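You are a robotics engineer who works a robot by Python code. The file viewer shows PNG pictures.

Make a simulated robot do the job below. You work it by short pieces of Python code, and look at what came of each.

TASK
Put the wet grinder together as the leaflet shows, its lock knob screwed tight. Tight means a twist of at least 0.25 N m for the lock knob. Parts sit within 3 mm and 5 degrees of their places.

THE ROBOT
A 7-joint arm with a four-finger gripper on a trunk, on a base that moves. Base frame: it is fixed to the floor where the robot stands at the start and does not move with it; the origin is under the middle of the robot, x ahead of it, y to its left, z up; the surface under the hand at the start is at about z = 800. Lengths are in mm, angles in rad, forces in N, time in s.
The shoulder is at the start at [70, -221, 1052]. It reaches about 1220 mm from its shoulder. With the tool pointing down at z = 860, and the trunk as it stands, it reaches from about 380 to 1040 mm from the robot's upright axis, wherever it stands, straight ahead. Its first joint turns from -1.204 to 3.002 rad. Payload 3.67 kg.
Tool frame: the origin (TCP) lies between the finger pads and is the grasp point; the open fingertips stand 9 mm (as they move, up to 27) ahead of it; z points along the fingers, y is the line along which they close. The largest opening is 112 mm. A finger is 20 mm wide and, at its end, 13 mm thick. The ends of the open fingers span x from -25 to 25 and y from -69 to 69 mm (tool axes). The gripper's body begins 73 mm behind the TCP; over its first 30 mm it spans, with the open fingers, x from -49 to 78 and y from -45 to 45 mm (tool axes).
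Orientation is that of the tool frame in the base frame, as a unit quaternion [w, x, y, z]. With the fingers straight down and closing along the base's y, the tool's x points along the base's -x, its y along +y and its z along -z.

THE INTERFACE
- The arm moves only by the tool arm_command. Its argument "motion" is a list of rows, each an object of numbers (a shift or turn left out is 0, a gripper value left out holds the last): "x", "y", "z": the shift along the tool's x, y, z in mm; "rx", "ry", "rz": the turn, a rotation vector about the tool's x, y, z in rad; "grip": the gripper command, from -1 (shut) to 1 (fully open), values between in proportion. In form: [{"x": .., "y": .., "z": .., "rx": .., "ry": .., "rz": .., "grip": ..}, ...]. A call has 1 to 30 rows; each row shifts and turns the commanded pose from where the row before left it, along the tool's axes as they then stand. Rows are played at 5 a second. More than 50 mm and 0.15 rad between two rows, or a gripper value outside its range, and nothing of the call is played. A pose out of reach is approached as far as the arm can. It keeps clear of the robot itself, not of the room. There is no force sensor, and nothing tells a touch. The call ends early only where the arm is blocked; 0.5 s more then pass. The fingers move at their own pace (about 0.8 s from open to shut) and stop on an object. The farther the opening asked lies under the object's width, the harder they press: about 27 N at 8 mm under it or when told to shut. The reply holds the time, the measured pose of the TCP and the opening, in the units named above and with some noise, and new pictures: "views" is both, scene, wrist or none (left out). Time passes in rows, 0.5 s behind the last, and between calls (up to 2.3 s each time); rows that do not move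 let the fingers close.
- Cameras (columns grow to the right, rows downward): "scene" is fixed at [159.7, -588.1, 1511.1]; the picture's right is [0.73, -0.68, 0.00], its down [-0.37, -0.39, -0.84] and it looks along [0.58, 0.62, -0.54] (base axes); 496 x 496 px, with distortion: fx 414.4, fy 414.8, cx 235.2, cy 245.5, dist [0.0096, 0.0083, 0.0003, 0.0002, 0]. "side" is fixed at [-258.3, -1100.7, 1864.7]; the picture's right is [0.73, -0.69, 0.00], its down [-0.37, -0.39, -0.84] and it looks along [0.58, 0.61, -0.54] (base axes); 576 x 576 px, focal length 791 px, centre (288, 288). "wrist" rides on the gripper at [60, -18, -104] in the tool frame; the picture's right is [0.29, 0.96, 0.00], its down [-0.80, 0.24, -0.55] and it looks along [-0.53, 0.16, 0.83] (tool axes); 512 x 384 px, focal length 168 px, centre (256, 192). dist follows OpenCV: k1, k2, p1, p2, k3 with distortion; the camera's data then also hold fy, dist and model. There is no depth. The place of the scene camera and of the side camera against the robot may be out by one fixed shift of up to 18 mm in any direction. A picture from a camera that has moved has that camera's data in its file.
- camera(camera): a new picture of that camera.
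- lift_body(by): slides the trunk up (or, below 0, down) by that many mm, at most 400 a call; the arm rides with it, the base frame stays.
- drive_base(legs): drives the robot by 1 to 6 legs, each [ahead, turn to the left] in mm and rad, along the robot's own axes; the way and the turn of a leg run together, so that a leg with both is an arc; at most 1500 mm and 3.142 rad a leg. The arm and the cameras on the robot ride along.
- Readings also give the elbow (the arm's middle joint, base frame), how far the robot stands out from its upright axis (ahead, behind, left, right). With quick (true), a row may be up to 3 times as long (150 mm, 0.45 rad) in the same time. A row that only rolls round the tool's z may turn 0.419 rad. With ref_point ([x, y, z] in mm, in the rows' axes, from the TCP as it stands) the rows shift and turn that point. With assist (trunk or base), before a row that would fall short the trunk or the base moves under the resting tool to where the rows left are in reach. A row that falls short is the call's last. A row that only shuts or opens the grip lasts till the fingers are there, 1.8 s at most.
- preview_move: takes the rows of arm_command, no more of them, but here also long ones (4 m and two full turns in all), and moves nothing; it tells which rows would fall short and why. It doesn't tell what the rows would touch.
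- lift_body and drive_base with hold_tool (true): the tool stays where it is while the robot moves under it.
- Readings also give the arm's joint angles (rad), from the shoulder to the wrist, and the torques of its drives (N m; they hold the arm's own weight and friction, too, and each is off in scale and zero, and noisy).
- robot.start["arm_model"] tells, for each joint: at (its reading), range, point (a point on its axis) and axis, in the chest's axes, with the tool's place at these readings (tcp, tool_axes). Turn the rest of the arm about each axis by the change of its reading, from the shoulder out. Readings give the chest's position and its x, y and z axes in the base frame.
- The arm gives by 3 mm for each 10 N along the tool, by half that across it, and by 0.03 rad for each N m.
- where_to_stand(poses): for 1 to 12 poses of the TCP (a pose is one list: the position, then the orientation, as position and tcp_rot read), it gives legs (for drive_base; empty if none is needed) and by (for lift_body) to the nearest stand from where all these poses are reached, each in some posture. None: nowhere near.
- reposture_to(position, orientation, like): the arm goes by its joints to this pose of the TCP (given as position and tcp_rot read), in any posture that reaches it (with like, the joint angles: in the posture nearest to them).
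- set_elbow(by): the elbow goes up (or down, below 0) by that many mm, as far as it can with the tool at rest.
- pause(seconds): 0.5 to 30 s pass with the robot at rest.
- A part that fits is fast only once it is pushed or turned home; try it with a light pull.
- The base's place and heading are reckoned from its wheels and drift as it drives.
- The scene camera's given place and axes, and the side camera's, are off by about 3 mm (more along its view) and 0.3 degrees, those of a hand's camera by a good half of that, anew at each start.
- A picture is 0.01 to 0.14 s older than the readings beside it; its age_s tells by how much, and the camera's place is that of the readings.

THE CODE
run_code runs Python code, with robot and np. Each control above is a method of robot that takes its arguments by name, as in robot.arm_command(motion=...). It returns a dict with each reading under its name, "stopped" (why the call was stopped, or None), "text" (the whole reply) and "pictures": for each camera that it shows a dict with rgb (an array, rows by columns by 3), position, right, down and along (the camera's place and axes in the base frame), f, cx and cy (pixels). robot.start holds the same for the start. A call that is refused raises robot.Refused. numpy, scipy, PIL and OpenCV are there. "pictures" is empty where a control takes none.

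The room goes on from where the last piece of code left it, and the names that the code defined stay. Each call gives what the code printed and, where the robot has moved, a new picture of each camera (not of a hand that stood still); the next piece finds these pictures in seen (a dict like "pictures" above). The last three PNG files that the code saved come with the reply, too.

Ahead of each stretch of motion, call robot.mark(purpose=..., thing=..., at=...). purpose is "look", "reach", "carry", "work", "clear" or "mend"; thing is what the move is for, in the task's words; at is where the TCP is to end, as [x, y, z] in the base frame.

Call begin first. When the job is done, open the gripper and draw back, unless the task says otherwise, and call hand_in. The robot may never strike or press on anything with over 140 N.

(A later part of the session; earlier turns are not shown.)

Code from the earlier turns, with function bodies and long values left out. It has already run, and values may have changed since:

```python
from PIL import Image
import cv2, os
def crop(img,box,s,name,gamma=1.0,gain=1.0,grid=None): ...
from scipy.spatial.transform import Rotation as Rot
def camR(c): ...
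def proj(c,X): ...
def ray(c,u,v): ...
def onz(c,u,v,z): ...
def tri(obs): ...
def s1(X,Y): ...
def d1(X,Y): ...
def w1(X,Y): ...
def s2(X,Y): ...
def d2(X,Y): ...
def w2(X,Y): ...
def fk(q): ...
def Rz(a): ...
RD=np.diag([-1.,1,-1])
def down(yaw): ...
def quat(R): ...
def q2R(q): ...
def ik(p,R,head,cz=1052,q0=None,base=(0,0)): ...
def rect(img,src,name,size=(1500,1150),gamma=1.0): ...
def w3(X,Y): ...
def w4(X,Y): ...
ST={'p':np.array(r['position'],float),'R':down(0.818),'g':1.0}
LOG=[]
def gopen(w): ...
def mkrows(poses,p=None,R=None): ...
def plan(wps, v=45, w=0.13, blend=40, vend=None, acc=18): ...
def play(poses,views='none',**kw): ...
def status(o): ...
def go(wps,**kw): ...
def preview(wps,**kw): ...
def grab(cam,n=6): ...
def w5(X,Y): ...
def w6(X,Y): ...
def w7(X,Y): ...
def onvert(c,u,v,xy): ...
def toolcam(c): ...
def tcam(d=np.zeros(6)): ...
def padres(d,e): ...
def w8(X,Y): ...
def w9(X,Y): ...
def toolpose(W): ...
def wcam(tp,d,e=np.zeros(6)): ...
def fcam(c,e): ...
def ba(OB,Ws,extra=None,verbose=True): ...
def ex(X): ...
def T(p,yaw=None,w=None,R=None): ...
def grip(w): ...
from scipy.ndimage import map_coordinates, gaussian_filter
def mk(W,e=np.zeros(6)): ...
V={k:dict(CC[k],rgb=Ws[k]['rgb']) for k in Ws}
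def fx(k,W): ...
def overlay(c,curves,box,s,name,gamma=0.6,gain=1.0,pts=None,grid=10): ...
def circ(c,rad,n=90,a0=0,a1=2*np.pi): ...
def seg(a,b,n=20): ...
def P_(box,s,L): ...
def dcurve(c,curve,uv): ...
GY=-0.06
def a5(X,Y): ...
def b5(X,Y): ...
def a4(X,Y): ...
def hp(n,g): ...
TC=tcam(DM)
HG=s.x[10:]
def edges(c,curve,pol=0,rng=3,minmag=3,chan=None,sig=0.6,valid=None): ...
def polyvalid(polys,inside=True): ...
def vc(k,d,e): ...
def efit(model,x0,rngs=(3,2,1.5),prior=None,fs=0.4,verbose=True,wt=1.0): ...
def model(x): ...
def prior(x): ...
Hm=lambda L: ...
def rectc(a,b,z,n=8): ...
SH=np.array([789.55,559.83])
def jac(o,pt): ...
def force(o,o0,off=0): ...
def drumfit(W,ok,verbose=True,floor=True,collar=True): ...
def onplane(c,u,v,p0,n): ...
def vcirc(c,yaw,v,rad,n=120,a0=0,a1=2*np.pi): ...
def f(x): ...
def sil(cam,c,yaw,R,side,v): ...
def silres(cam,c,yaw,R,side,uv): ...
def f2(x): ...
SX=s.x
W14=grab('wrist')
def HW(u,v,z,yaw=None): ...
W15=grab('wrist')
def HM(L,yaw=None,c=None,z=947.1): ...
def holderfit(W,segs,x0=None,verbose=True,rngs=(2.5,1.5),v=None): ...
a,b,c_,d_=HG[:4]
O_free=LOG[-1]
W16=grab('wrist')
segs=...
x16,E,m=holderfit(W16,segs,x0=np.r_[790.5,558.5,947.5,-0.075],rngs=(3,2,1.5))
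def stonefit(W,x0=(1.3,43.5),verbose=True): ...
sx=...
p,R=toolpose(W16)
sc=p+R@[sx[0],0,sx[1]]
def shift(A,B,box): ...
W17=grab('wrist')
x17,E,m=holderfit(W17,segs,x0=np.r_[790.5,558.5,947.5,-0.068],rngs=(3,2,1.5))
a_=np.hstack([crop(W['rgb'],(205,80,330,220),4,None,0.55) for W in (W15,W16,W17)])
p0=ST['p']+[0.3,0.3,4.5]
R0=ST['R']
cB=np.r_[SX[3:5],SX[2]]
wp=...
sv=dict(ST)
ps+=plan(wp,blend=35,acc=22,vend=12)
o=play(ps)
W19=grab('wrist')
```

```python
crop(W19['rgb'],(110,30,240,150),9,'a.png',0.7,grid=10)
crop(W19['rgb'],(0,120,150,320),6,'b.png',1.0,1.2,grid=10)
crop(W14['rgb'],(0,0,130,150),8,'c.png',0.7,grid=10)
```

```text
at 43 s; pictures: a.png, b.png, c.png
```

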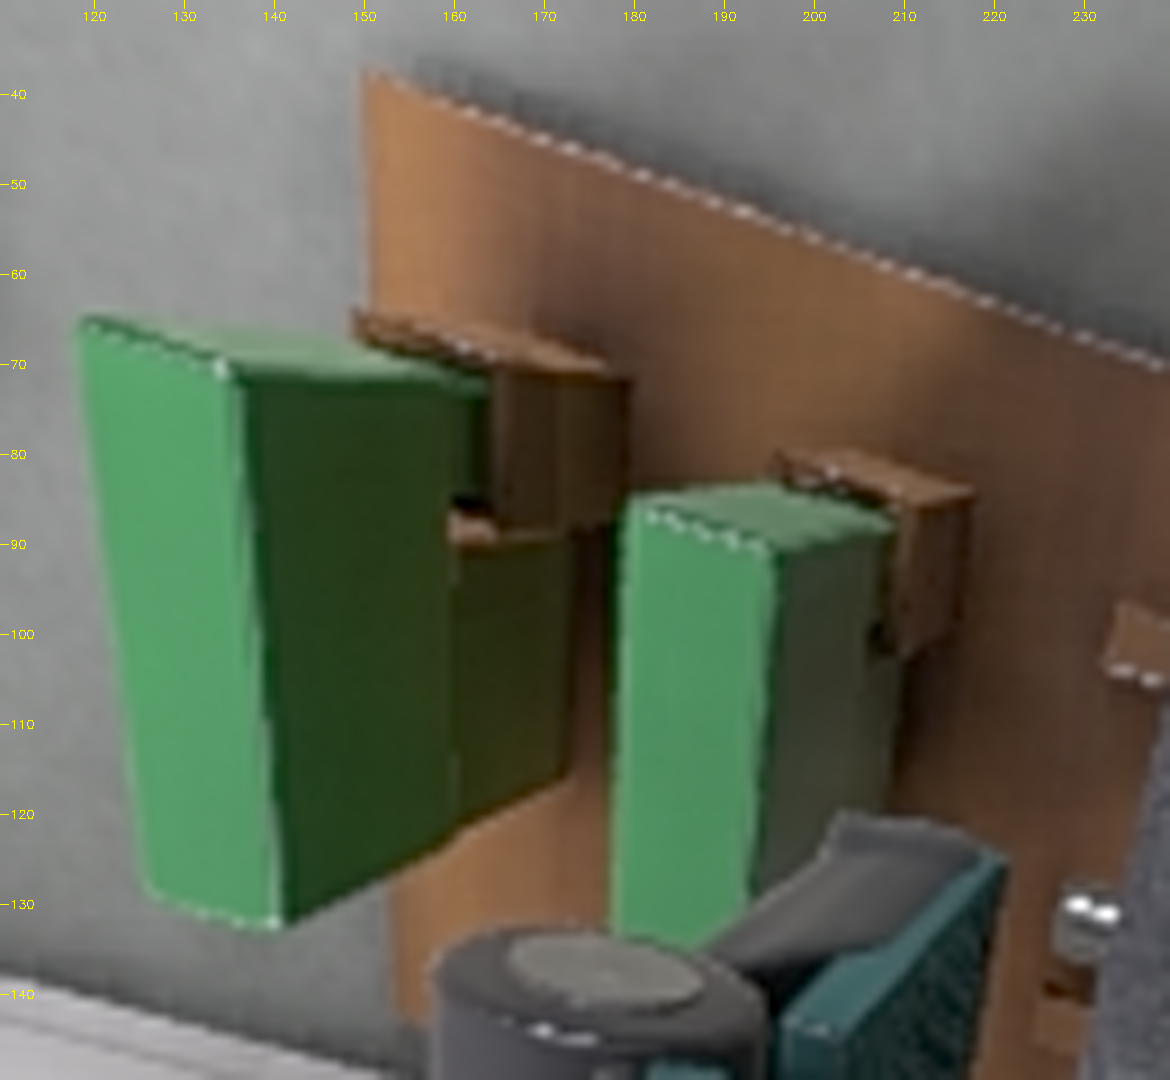

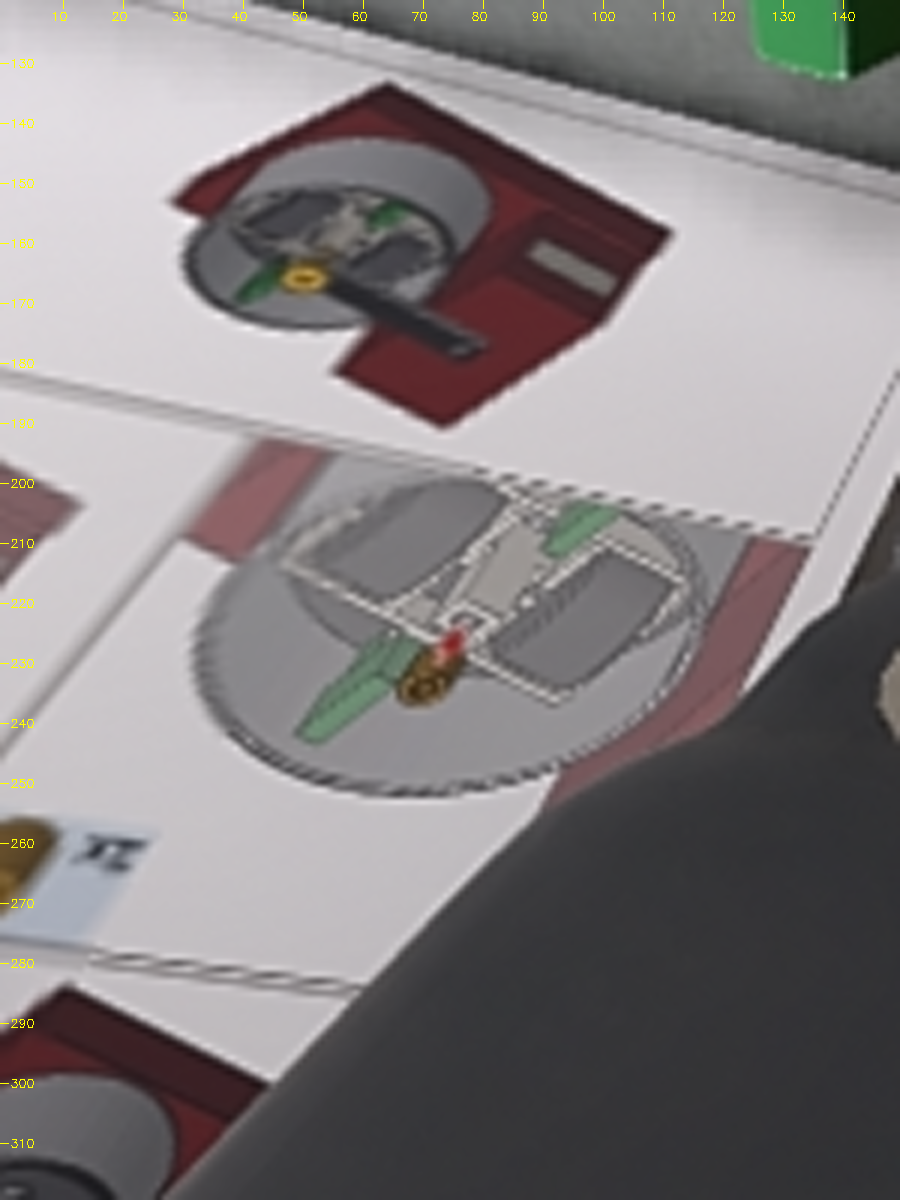

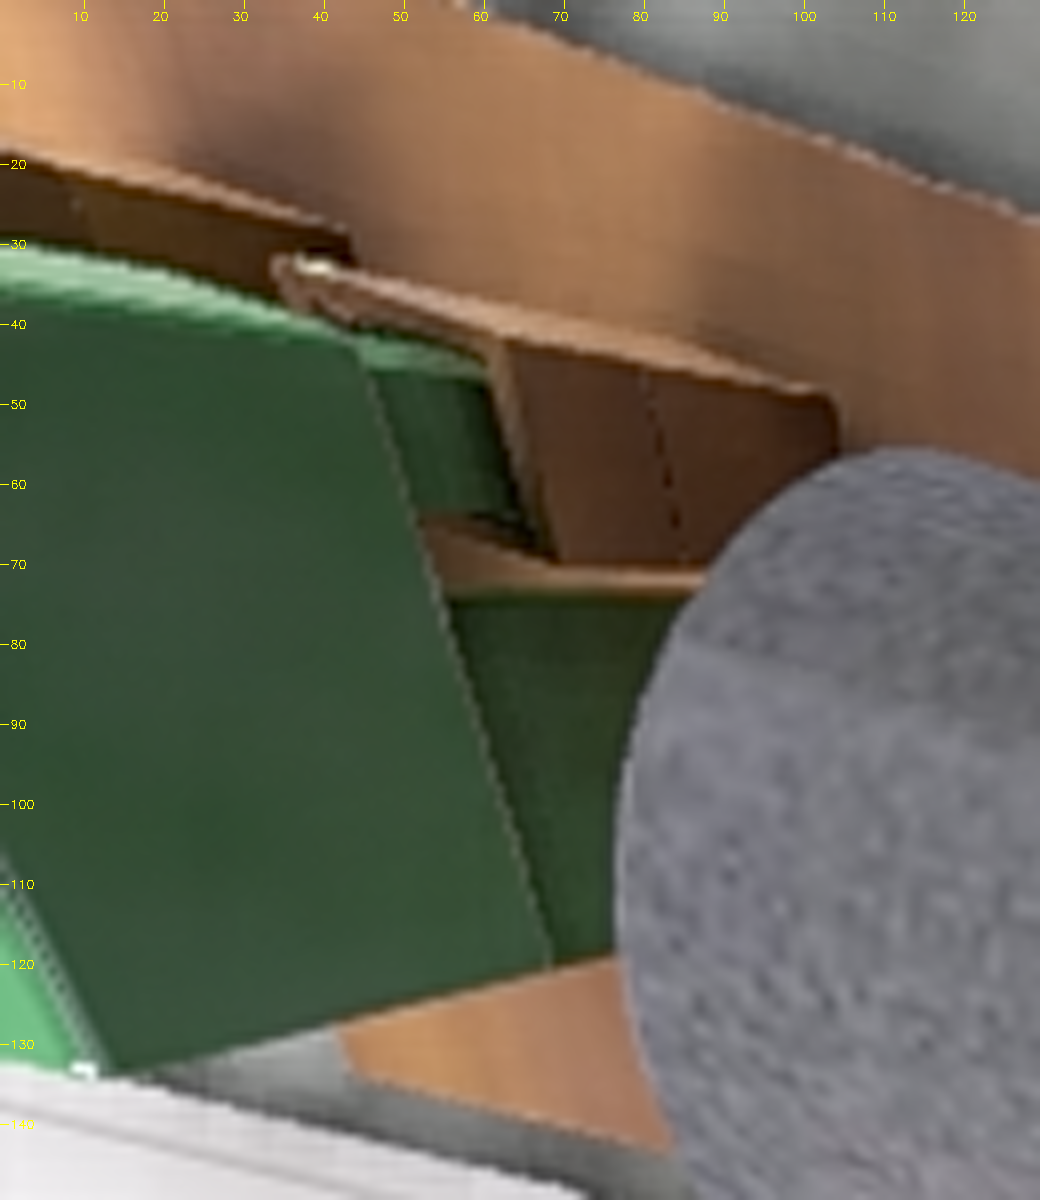

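```python
def A19(X,Y): return (V[19],110+X/9,30+Y/9)
def A13(X,Y): return (V[13],X/6,Y/6)
def A14(X,Y): return (V[14],X/8,Y/8)
def A2(X,Y): return (V[2],*w7(X,Y))
def AS(X,Y): return (V['S'],195+X/11,235+Y/11)
wo={
'w1 top -u -v':[A19(628,498),A13(355,280),A2(288,230),AS(578,515)],
'w1 top -u +v':[A19(772,552),A13(470,315),A2(340,243),],
'w1 top +u +v':[A13(560,712),A14(100,1076),A2(420,434)],
'w1 head bottom +u +v':[A13(725,668),A14(552,968)],
'w1 head bottom -u +v':[A13(680,342),A14(358,348),A19(880,530)],
'w1 socket top -u +v':[A13(730,338),A14(506,340),A19(915,503)],
'w1 socket bottom -u +v':[A13(863,355),A14(838,395),A19(975,492)],
'w2 top -u -v':[A19(78,318),A2(93,193),AS(718,605)],
'w2 top -u +v':[A19(235,372),A13(45,172),A2(150,203)],
'w2 top +u +v':[A19(282,931),A13(212,614),A2(245,403)],
'w2 top +u -v':[A19(146,890),A13(102,585),A2(192,392),AS(925,552)],
'w2 socket top -u +v':[A19(495,368),A13(428,245)],
'w2 socket bottom -u +v':[A19(632,378),A13(607,265),A14(350,232)],
}
for k,o_ in wo.items():
    X,e=tri(o_);print(k,X.round(1),(Rz(0.054)@(X-[760,0,0])).round(1),np.abs(e).max())
```

```text
w1 top -u -v [720.1 -14.1 898.6] [-39.1 -16.2 898.6] 4.05
w1 top -u +v [722.6  -6.4 893.5] [-37.   -8.4 893.5] 1.41
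w1 top +u +v [770.8  -9.  892.5] [ 11.2  -8.4 892.5] 0.96
w1 head bottom +u +v [770.4  -8.7 855.1] [ 10.9  -8.1 855.1] 0.17
w1 head bottom -u +v [722.3  -5.6 856. ] [-37.3  -7.7 856. ] 0.4
w1 socket top -u +v [720.1  -4.7 844.3] [-39.6  -6.8 844.3] 0.8
w1 socket bottom -u +v [719.5  -4.6 805.9] [-40.2  -6.8 805.9] 0.18
w2 top -u -v [717.4 -57.2 899.8] [-39.5 -59.4 899.8] 2.5
w2 top -u +v [720.  -51.9 892. ] [-37.2 -54.  892. ] 1.55
w2 top +u +v [768.1 -53.6 893. ] [ 11.  -53.1 893. ] 1.02
w2 top +u -v [767.9 -68.  891.8] [ 11.5 -67.5 891.8] 1.06
w2 socket top -u +v [718.8 -52.7 840. ] [-38.3 -54.9 840. ] 0.91
w2 socket bottom -u +v [717.  -49.7 806.1] [-40.2 -51.9 806.1] 0.44
at 43 s; pictures: none, as the robot has not moved
```

```python
ps=plan([((cB[0]+0.2,cB[1]+0.3,895.5),down(-0.053),gopen(62))],v=30,vend=6,acc=14)
ps+=[(ps[-1][0],ps[-1][1],None),(ps[-1][0],ps[-1][1],-1.0)]
o=play(ps)
W20=grab('wrist');V[20]=mk(W20);sx=stonefit(W20)
assert 48<o['opening']<52
wp=[T((762,52.3,1010),-0.053),T((781,390,1125),GY),T(HW(sx[0]+0.2,-59,1125),GY),T(HW(sx[0]+0.2,-59,1060),GY)]
preview(wp,blend=35,v=40)
robot.mark(purpose='carry',thing='second grinding stone',at=list(HW(1.3,-59,987)))
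o=go(wp,blend=35,v=40,vend=8,acc=14)
W21=grab('wrist');V[21]=mk(W21);print(shift(W20,W21,(238,125,290,190)))
overlay(V[21],[HM(rectc(HG[0],HG[1],0,40)),HM(rectc(HG[4],HG[5],HG[6])),HM(rectc(HG[2],HG[3],0,8)),circ([*SH,998.35],114.95,150)],(140,0,480,260),3.8,'a.png',gamma=0.55)
```

```text
t 44.6 pos [761.0, 52.0, 894.4] err [-0.9 -0.5 -1.1] roterr [-0.002 -0.004 -0.001] open 50.0 
  tq [20.06, -13.1, -3.6, -13.23, -0.08, 0.1, 0.03] q [2.663, 0.15, -0.559, 2.068, 0.23, -0.6, 0.117] chest [0.1, -0.1, 1053.5]
fit [-1.287 44.734] n [14, 14] med res 0.16
18 every row is in reach
t 49.5 pos [783.2, 499.9, 1061.2] err [-1.9 -1.6  0.7] roterr [0. 0. 0.] open 50.0 
  tq [36.83, 3.35, -9.32, -22.03, 0.13, -0.06, 0.01] q [2.388, -0.211, -0.349, 1.22, 0.408, -1.255, 0.621] chest [-0.4, 0.4, 1050.0]
[ 0.021 -0.037  0.749]
at 50 s; pictures: scene, wrist, side, a.png
```

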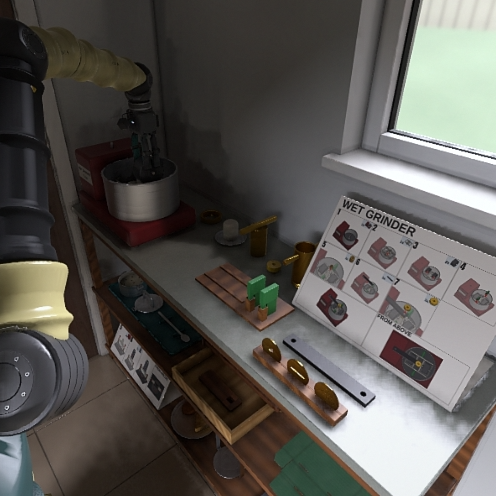

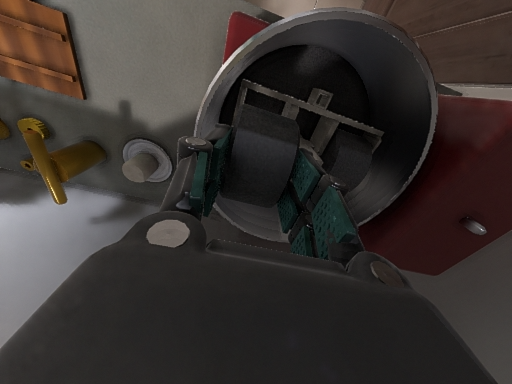

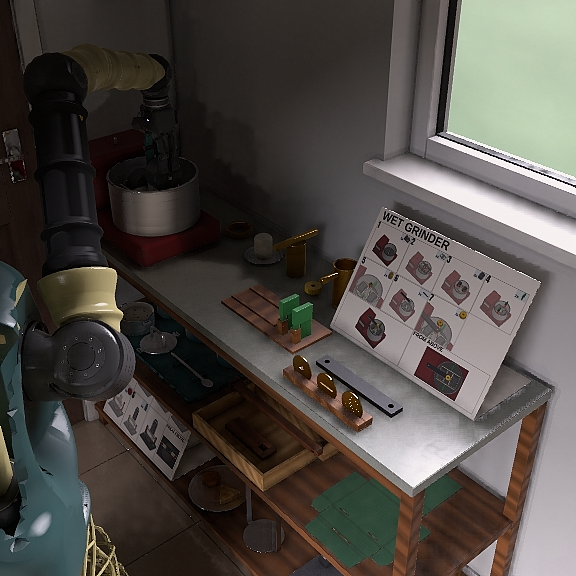

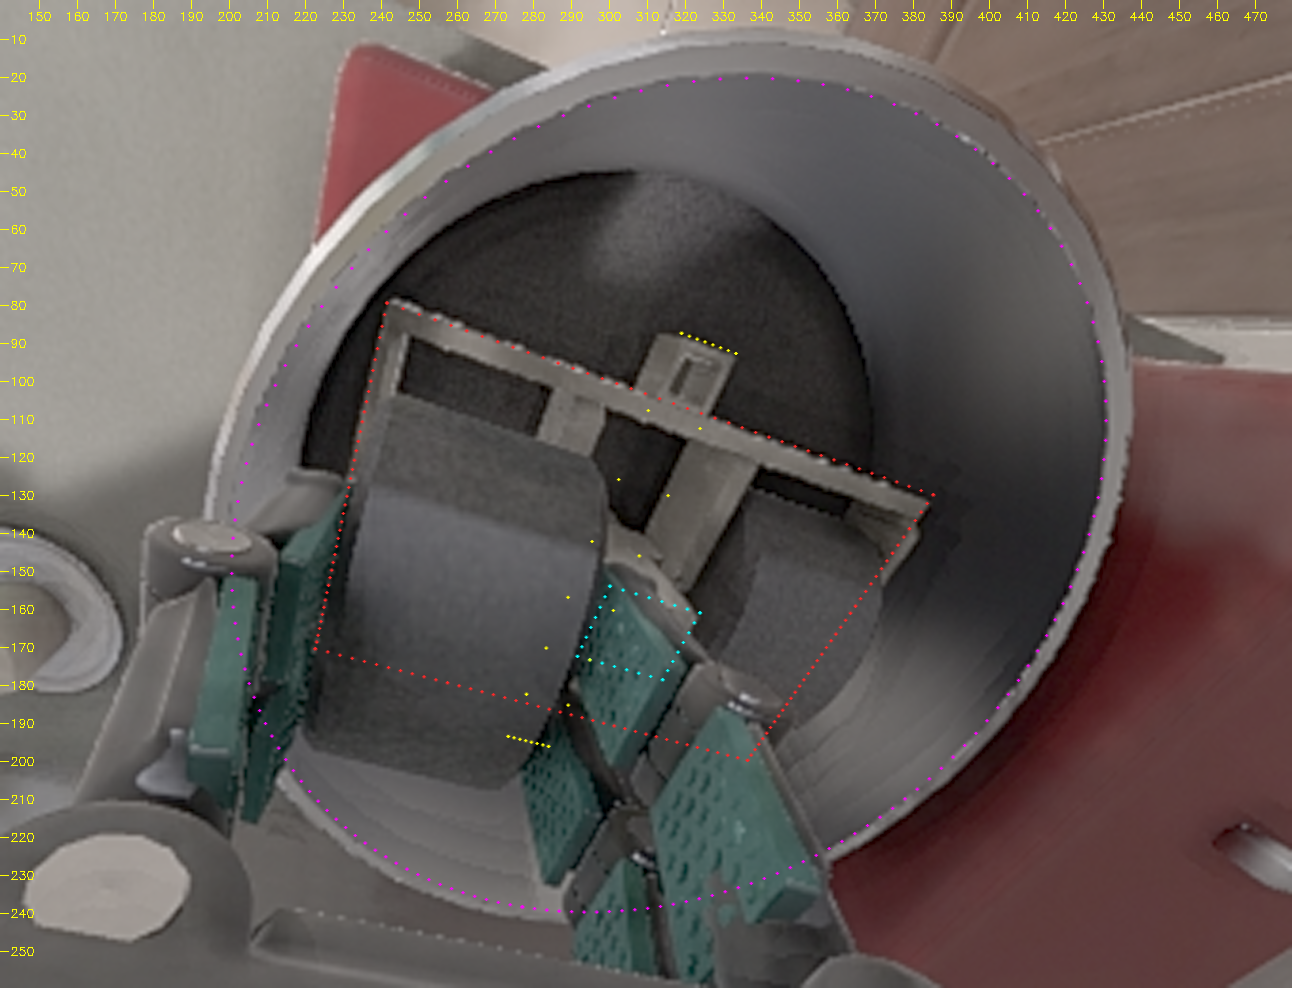

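```python
segsB=[([-a,-88,0],[-a,-20,0],20),([-a,14,0],[-a,88,0],20),([-50.4,-80,0],[-50.4,-40,0],12),([-50.4,36,0],[-50.4,70,0],10),([-c_,-7,0],[-c_,7,0],5),([-71,d_,0],[-59,d_,0],5),([-54,b,0],[-51,b,0],3),([-45,-b,5.5],[-10,-b,5.5],10),([-45,32,0],[-25,32,0],3)]
x21,E,m=holderfit(W21,segsB[:-1])
overlay(V[21],[q[1] for q in m(x21)],(210,60,400,210),6,'a.png',pts=np.vstack(E)[:,1:3],gamma=0.5)
p,R=toolpose(W21);sc=p+R@[sx[0],0,sx[1]]
print(p,'stone',sc,'in holder',Rz(-x21[3])@(sc-x21[:3]),Rot.from_matrix(Rz(-x21[3])@R@RD.T).as_rotvec())
drumfit(W21,polyvalid([[(200,110),(230,20),(440,0),(440,230),(365,225),(375,120),(240,76),(230,118)]]),collar=False);
```

```text
fit [790.017 559.025 947.595  -0.076] n [20, 20, 12, 10, 5, 5, 3, 10] med res 0.25
[ 783.404  500.122 1060.696] stone [ 784.657  500.007 1015.961] in holder [ -0.835 -59.256  68.366] [-0.001  0.001  0.017]
fit [-0.004  1.34  -1.355 -0.     0.001  0.   ] n [91, 41] med res 0.21
tool [ 783.4    501.462 1059.341] [-0.001  0.001 -0.06 ]
at 50 s; pictures: a.png
```

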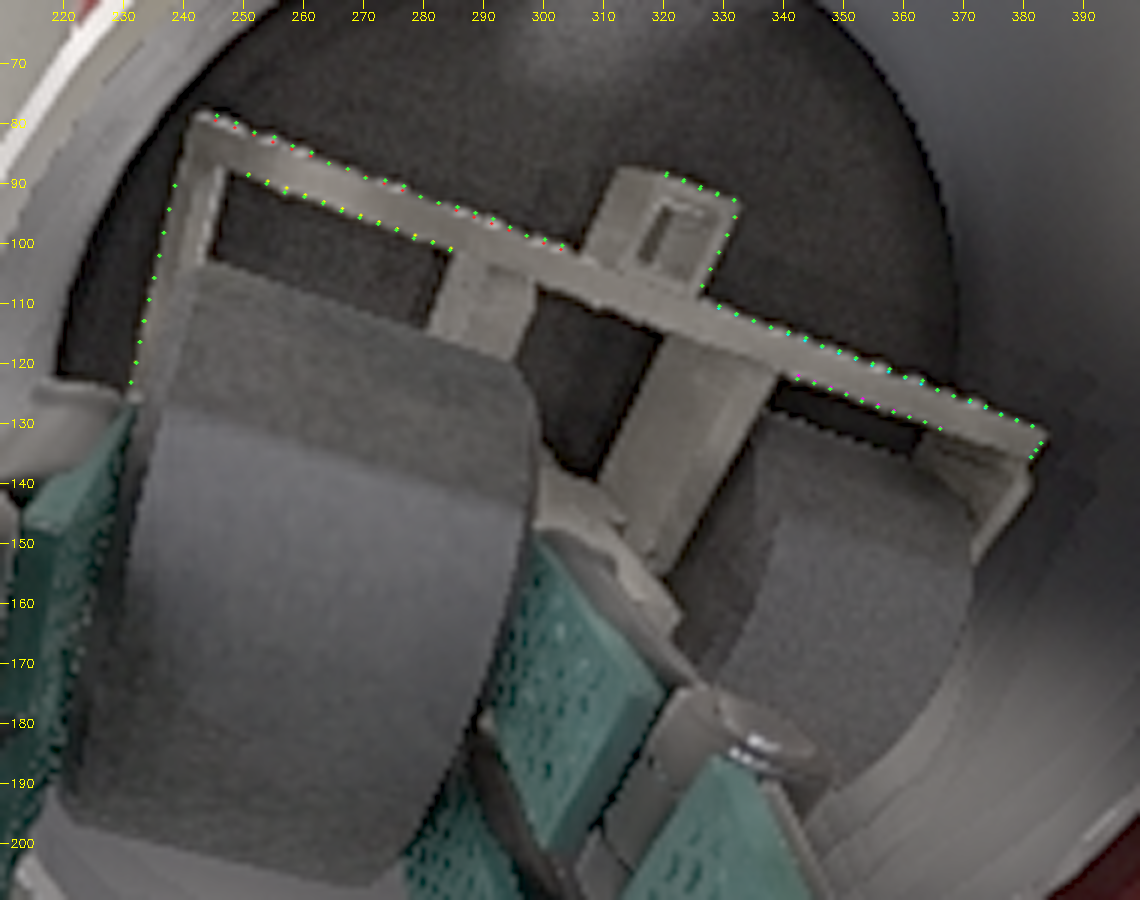

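```python
O_free=LOG[-1]
p0=ST['p']+[1.0,0.0,0];R0=Rot.from_rotvec([0,0,-0.006]).as_matrix()@ST['R']
ps=[(p0+[0,0,-dz],R0,None) for dz in (8,20,32,44,54,62,68,73,76,77.5)]
o=play(ps);force(o,O_free,43)
W22=grab('wrist');V[22]=mk(W22);print(toolpose(W22)[0],shift(W20,W22,(238,125,290,190)))
x22,E,m=holderfit(W22,segsB[:-1],x0=x21)
overlay(V[22],[q[1] for q in m(x22)],(160,20,480,260),4,'a.png',pts=np.vstack(E)[:,1:3],gamma=0.5)
p,R=toolpose(W22);sc=p+R@[sx[0],0,sx[1]]
print(p,'stone',sc,'in holder',Rz(-x22[3])@(sc-x22[:3]),Rot.from_matrix(Rz(-x22[3])@R@RD.T).as_rotvec())
```

```text
t 51.8 pos [785.0, 501.3, 987.1] err [-1.1 -0.2  4.1] roterr [-0.    -0.004 -0.002] open 50.0 
  tq [30.94, 3.99, -8.14, -13.75, -0.64, -0.4, 0.02] q [2.332, -0.211, -0.33, 1.279, 0.419, -1.138, 0.618] chest [-0.6, 0.2, 1051.0]
force on tool [-0.5  3.5 10.5] dtau [-5.89  0.64  1.18  8.28 -0.77 -0.34  0.01] res [ 3.07 -0.9   0.98  2.62 -0.01  0.04  0.01]
[785.787 501.459 986.685] [-0.     0.036  0.762]
fit [791.275 559.845 947.481  -0.075] n [20, 20, 8, 10, 5, 5, 3, 6] med res 0.22
[785.787 501.459 986.685] stone [787.228 501.368 941.955] in holder [  0.332 -58.616  -5.526] [ 0.    -0.004  0.007]
at 52 s; pictures: scene, wrist, side, a.png
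```

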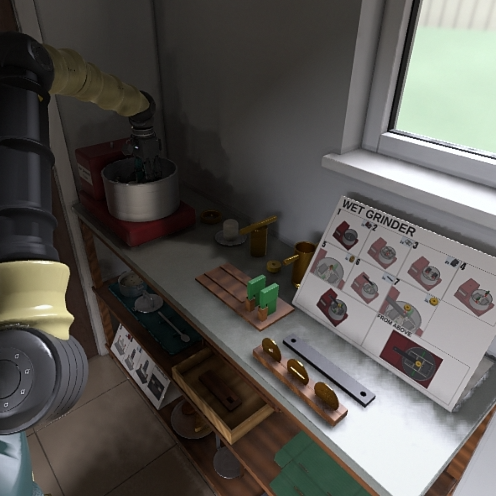

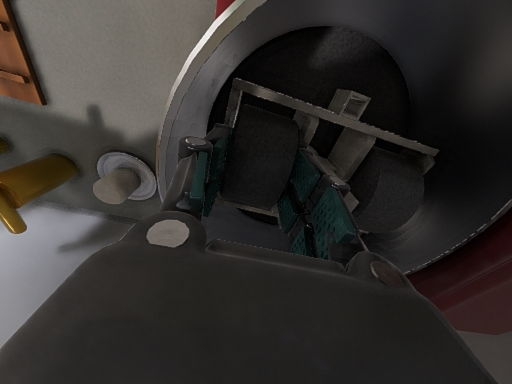

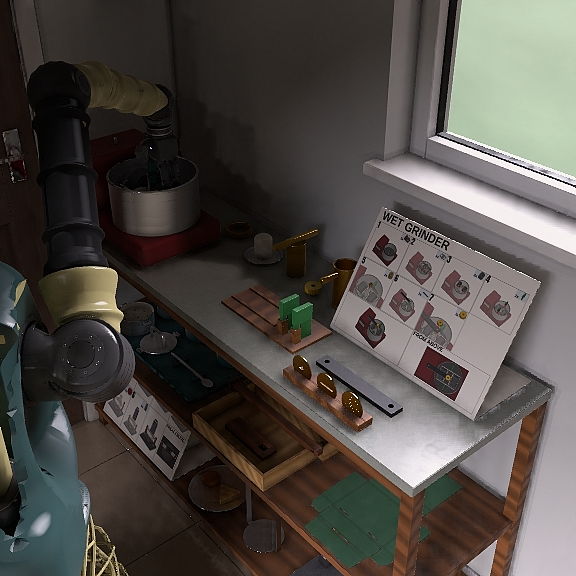

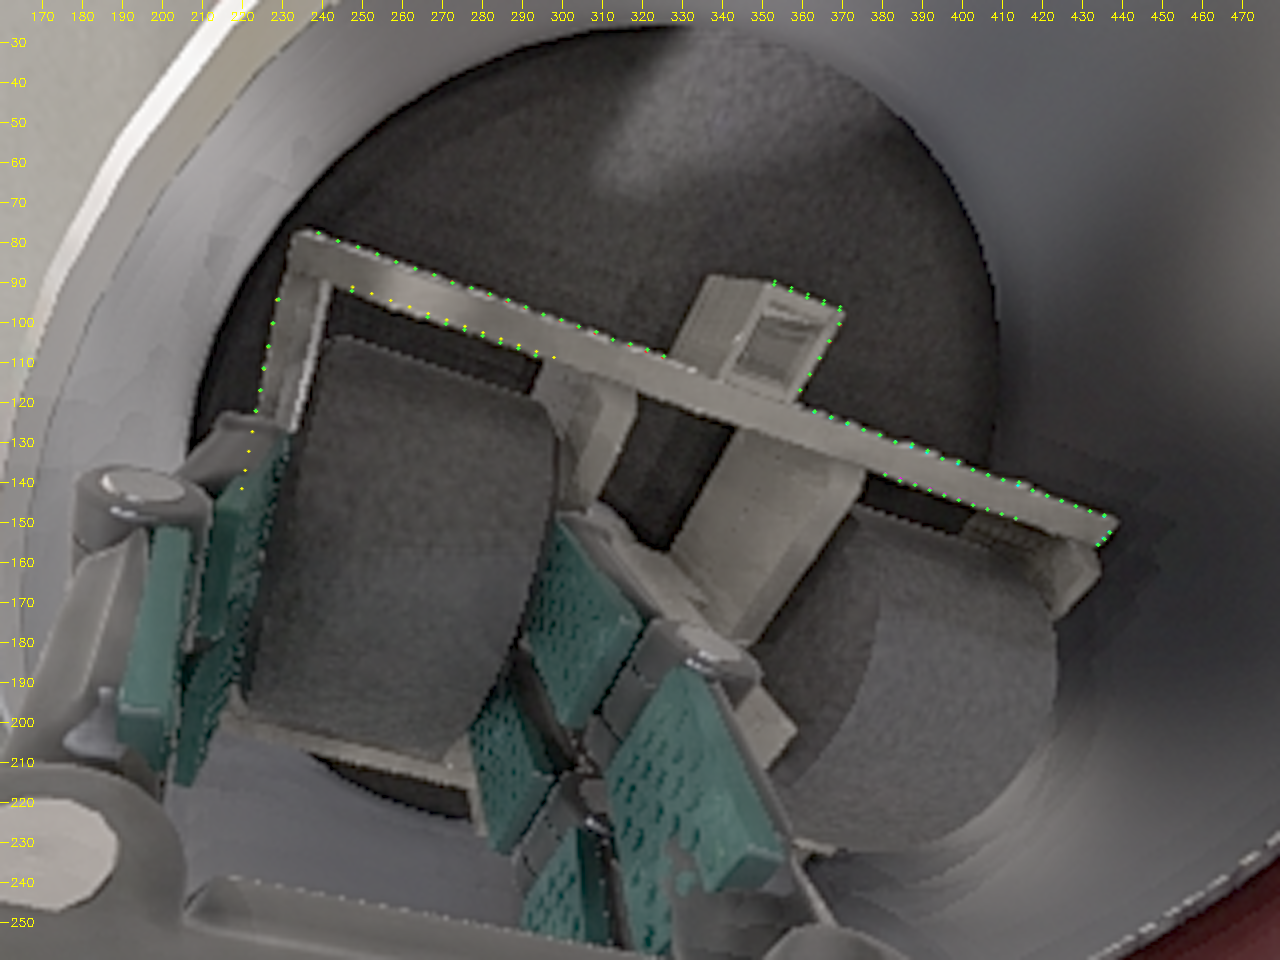

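```python
def BW(u,v,z): return Rz(-0.054)@[u,v,0]+[760,0,z]
p0=ST['p']+[0,0,2.5];R0=ST['R']
robot.mark(purpose='clear',thing='second grinding stone',at=[786,501,1070])
o=play([(p0,R0,None),(p0,R0,gopen(54.5))])
W23=grab('wrist',4)
robot.mark(purpose='reach',thing='first wiper',at=list(BW(-22,-15,890)))
wp=[T((786,501,1085),GY,54.5),T((775,370,1075),GY,46),T(BW(-22,-15,1000),-0.054,30),T(BW(-22,-15,945),-0.054,30)]
ps=[(p0+[0,0,dz],R0,None) for dz in(5,18)]
sv=dict(ST);ST['p']=ps[-1][0];ps+=plan(wp,blend=30,acc=22,vend=12);ST.update(sv)
print(len(ps),robot.preview_move(motion=mkrows(ps))['text'])
o=play(ps)
W24=grab('wrist');V[24]=mk(W24)
def BWs(L): return np.array([BW(*p) for p in L])
overlay(V[24],[BWs(rectc(24.7,7,893)+[-13.3,v,0]) for v in(-15,-60)],(130,60,330,220),6,'a.png',gamma=0.7)
crop(W24['rgb'],(0,0,260,330),4,'b.png',0.9,1.1,grid=20)
```

```text
t 52.5 pos [785.1, 501.7, 986.5] err [-1.   0.2  1. ] roterr [ 0.002 -0.    -0.004] open 55.1 
  tq [32.36, 3.52, -8.01, -16.44, -0.09, -0.51, -0.06] q [2.33, -0.209, -0.33, 1.276, 0.419, -1.138, 0.62] chest [-0.5, 0.4, 1050.9]
19 every row is in reach
t 57.7 pos [738.6, -13.4, 946.4] err [ 1.2 -0.1  0.9] roterr [ 0.004 -0.004  0.004] open 29.6 
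  tq [16.38, -16.03, -2.21, -14.13, 0.05, -0.08, 0.04] q [2.798, 0.138, -0.675, 2.138, 0.182, -0.656, 0.045] chest [0.5, 0.3, 1052.5]
at 58 s; pictures: scene, wrist, side, a.png, b.png
```

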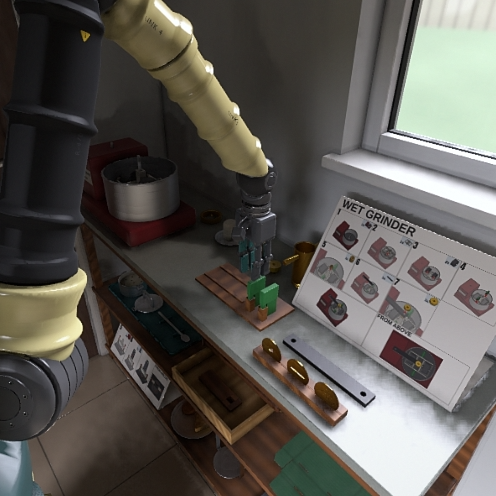

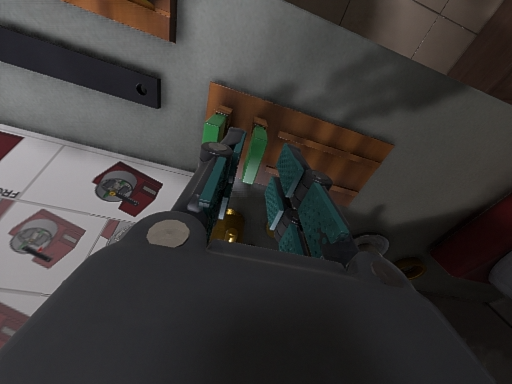

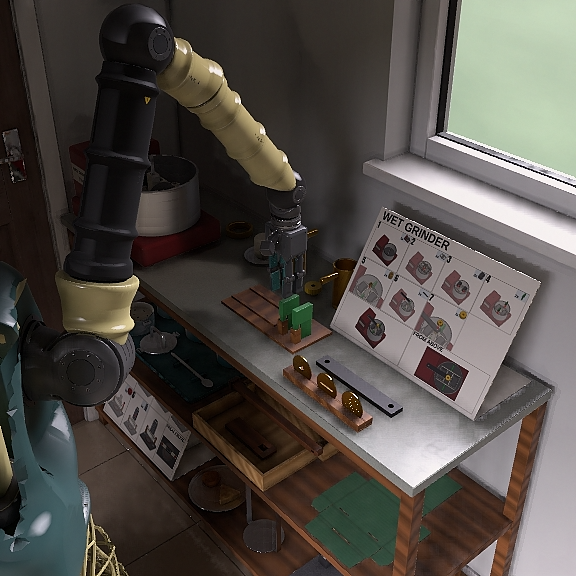

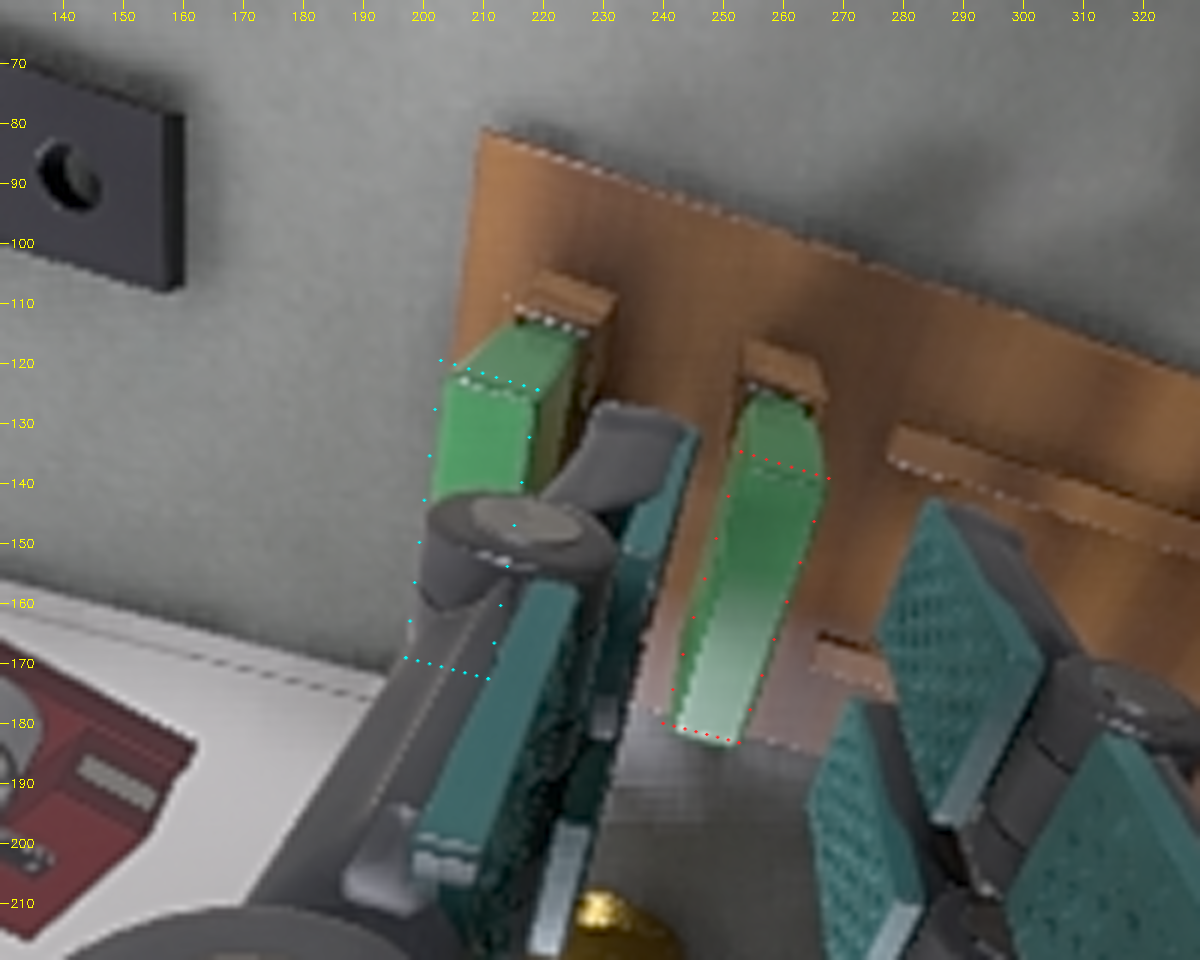

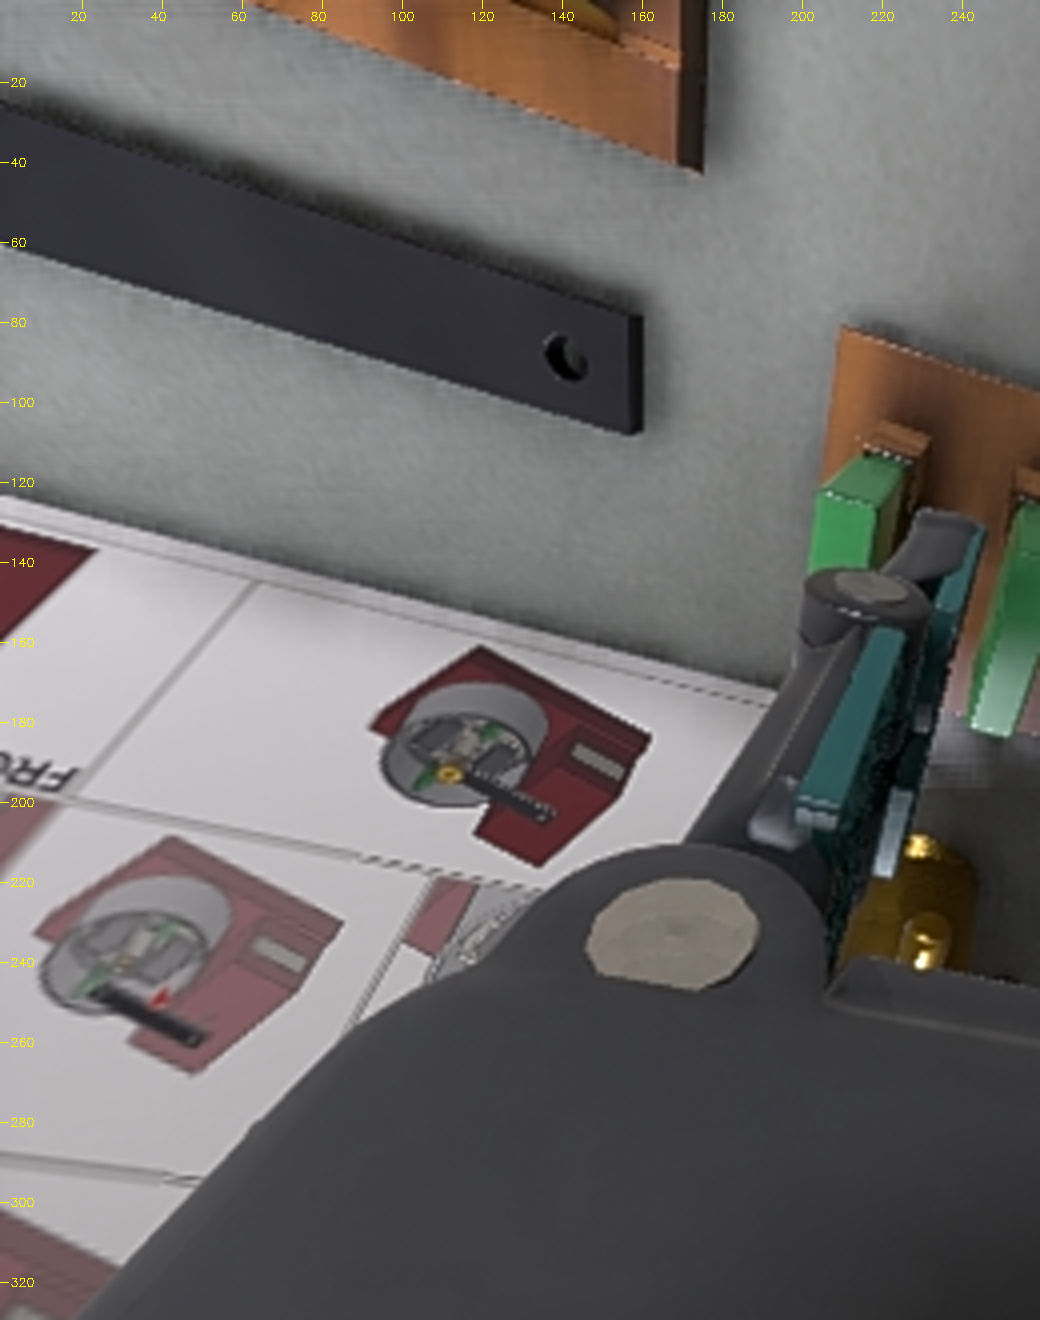

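```python
ps=plan([T(BW(-22,-15,890),-0.055,26)],v=30,vend=6,acc=14)
ps+=[(ps[-1][0],ps[-1][1],None),(ps[-1][0],ps[-1][1],-1.0)]
o=play(ps)
W25=grab('wrist');V[25]=mk(W25);S25=grab('scene')
overlay(V[25],[BWs(rectc(24.7,7,893)+[-13.3,v,0]) for v in(-15,-60)],(170,80,330,230),7,'a.png',gamma=0.7)
print(toolpose(W25))
```

```text
t 59.3 pos [737.4, -12.3, 890.7] err [-0.   1.   0.2] roterr [0.    0.002 0.005] open 14.0 
  tq [18.14, -16.22, -2.43, -13.09, -0.02, 0.01, 0.0] q [2.728, 0.197, -0.646, 2.159, 0.192, -0.548, 0.038] chest [0.4, 0.2, 1052.5]
(array([737.691, -12.474, 890.282]), array([[-0.999,  0.051, -0.001],
       [ 0.051,  0.999,  0.   ],
       [ 0.002,  0.   , -1.   ]]))
at 59 s; pictures: scene, wrist, side, a.png
```

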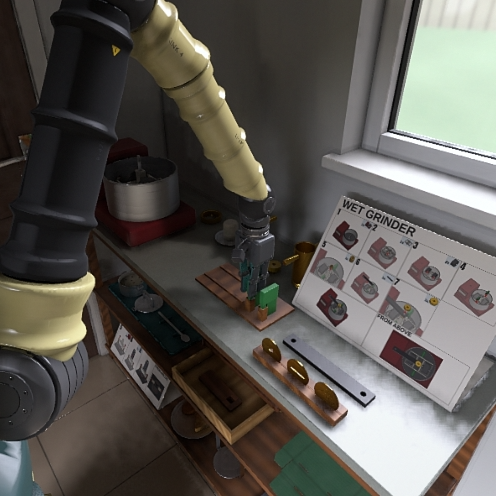

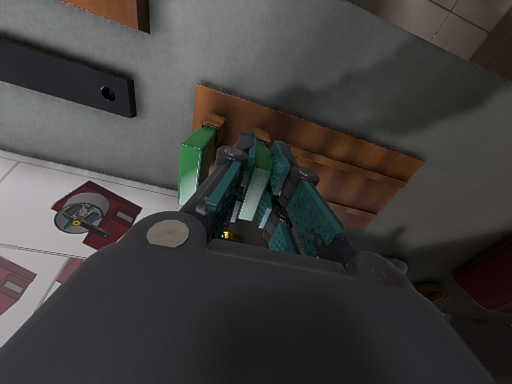

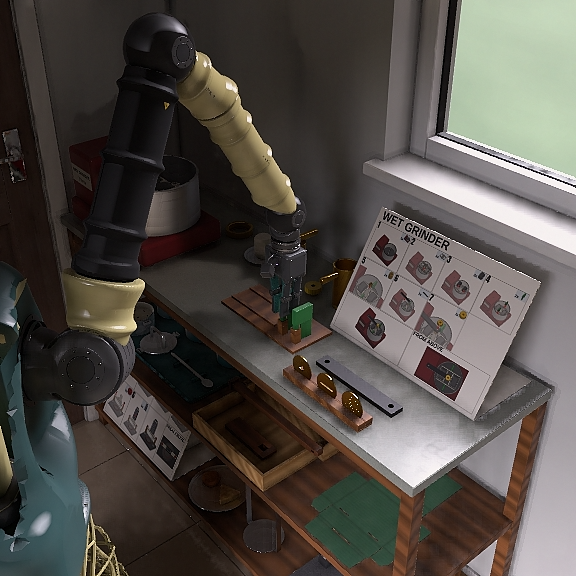

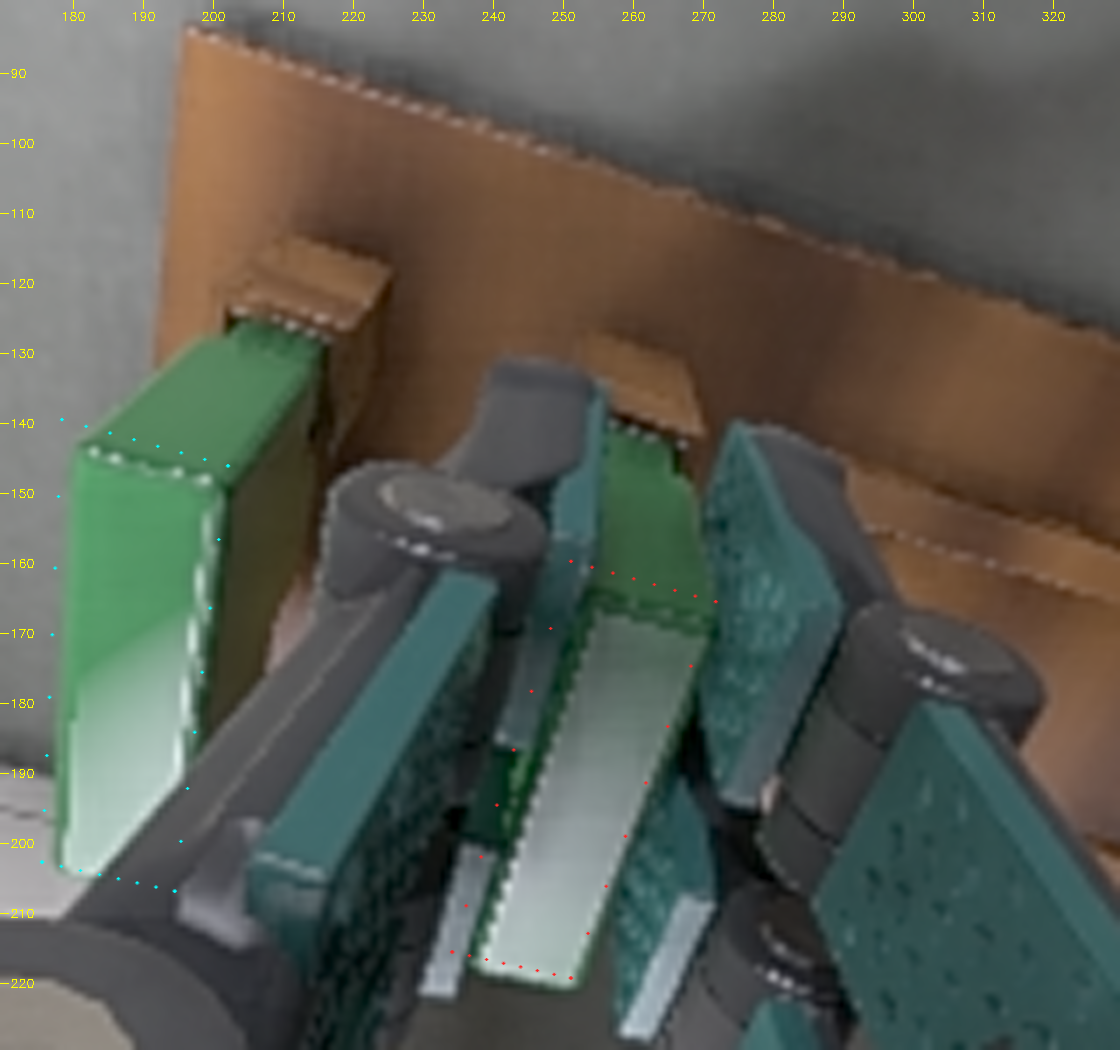

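```python
robot.mark(purpose='carry',thing='first wiper',at=list(HW(72,0,985,-0.075)))
p0=ST['p']+[0,0.3,0];R0=ST['R']
o=play([(p0+[0,0,dz],R0,None) for dz in(5,14,27,44,66,90,110)])
W26=grab('wrist');V[26]=mk(W26);S26=grab('scene',10);D26=grab('side',10)
crop(W26['rgb'],(225,110,300,230),9,'a.png',0.7,grid=10)
crop(S26['rgb'],(225,235,295,325),12,'b.png',0.7,grid=10)
crop(D26['rgb'],(255,245,325,345),11,'c.png',0.7,grid=10)
```

```text
t 61.1 pos [739.0, -12.1, 1000.2] err [ 1.6  0.9 -0.3] roterr [0.    0.    0.005] open 14.0 
  tq [15.68, -15.0, -2.95, -15.12, -0.09, -0.11, 0.01] q [2.859, 0.086, -0.693, 2.101, 0.168, -0.773, 0.059] chest [0.4, 0.2, 1052.5]
at 61 s; pictures: scene, wrist, side, a.png, b.png, c.png
```

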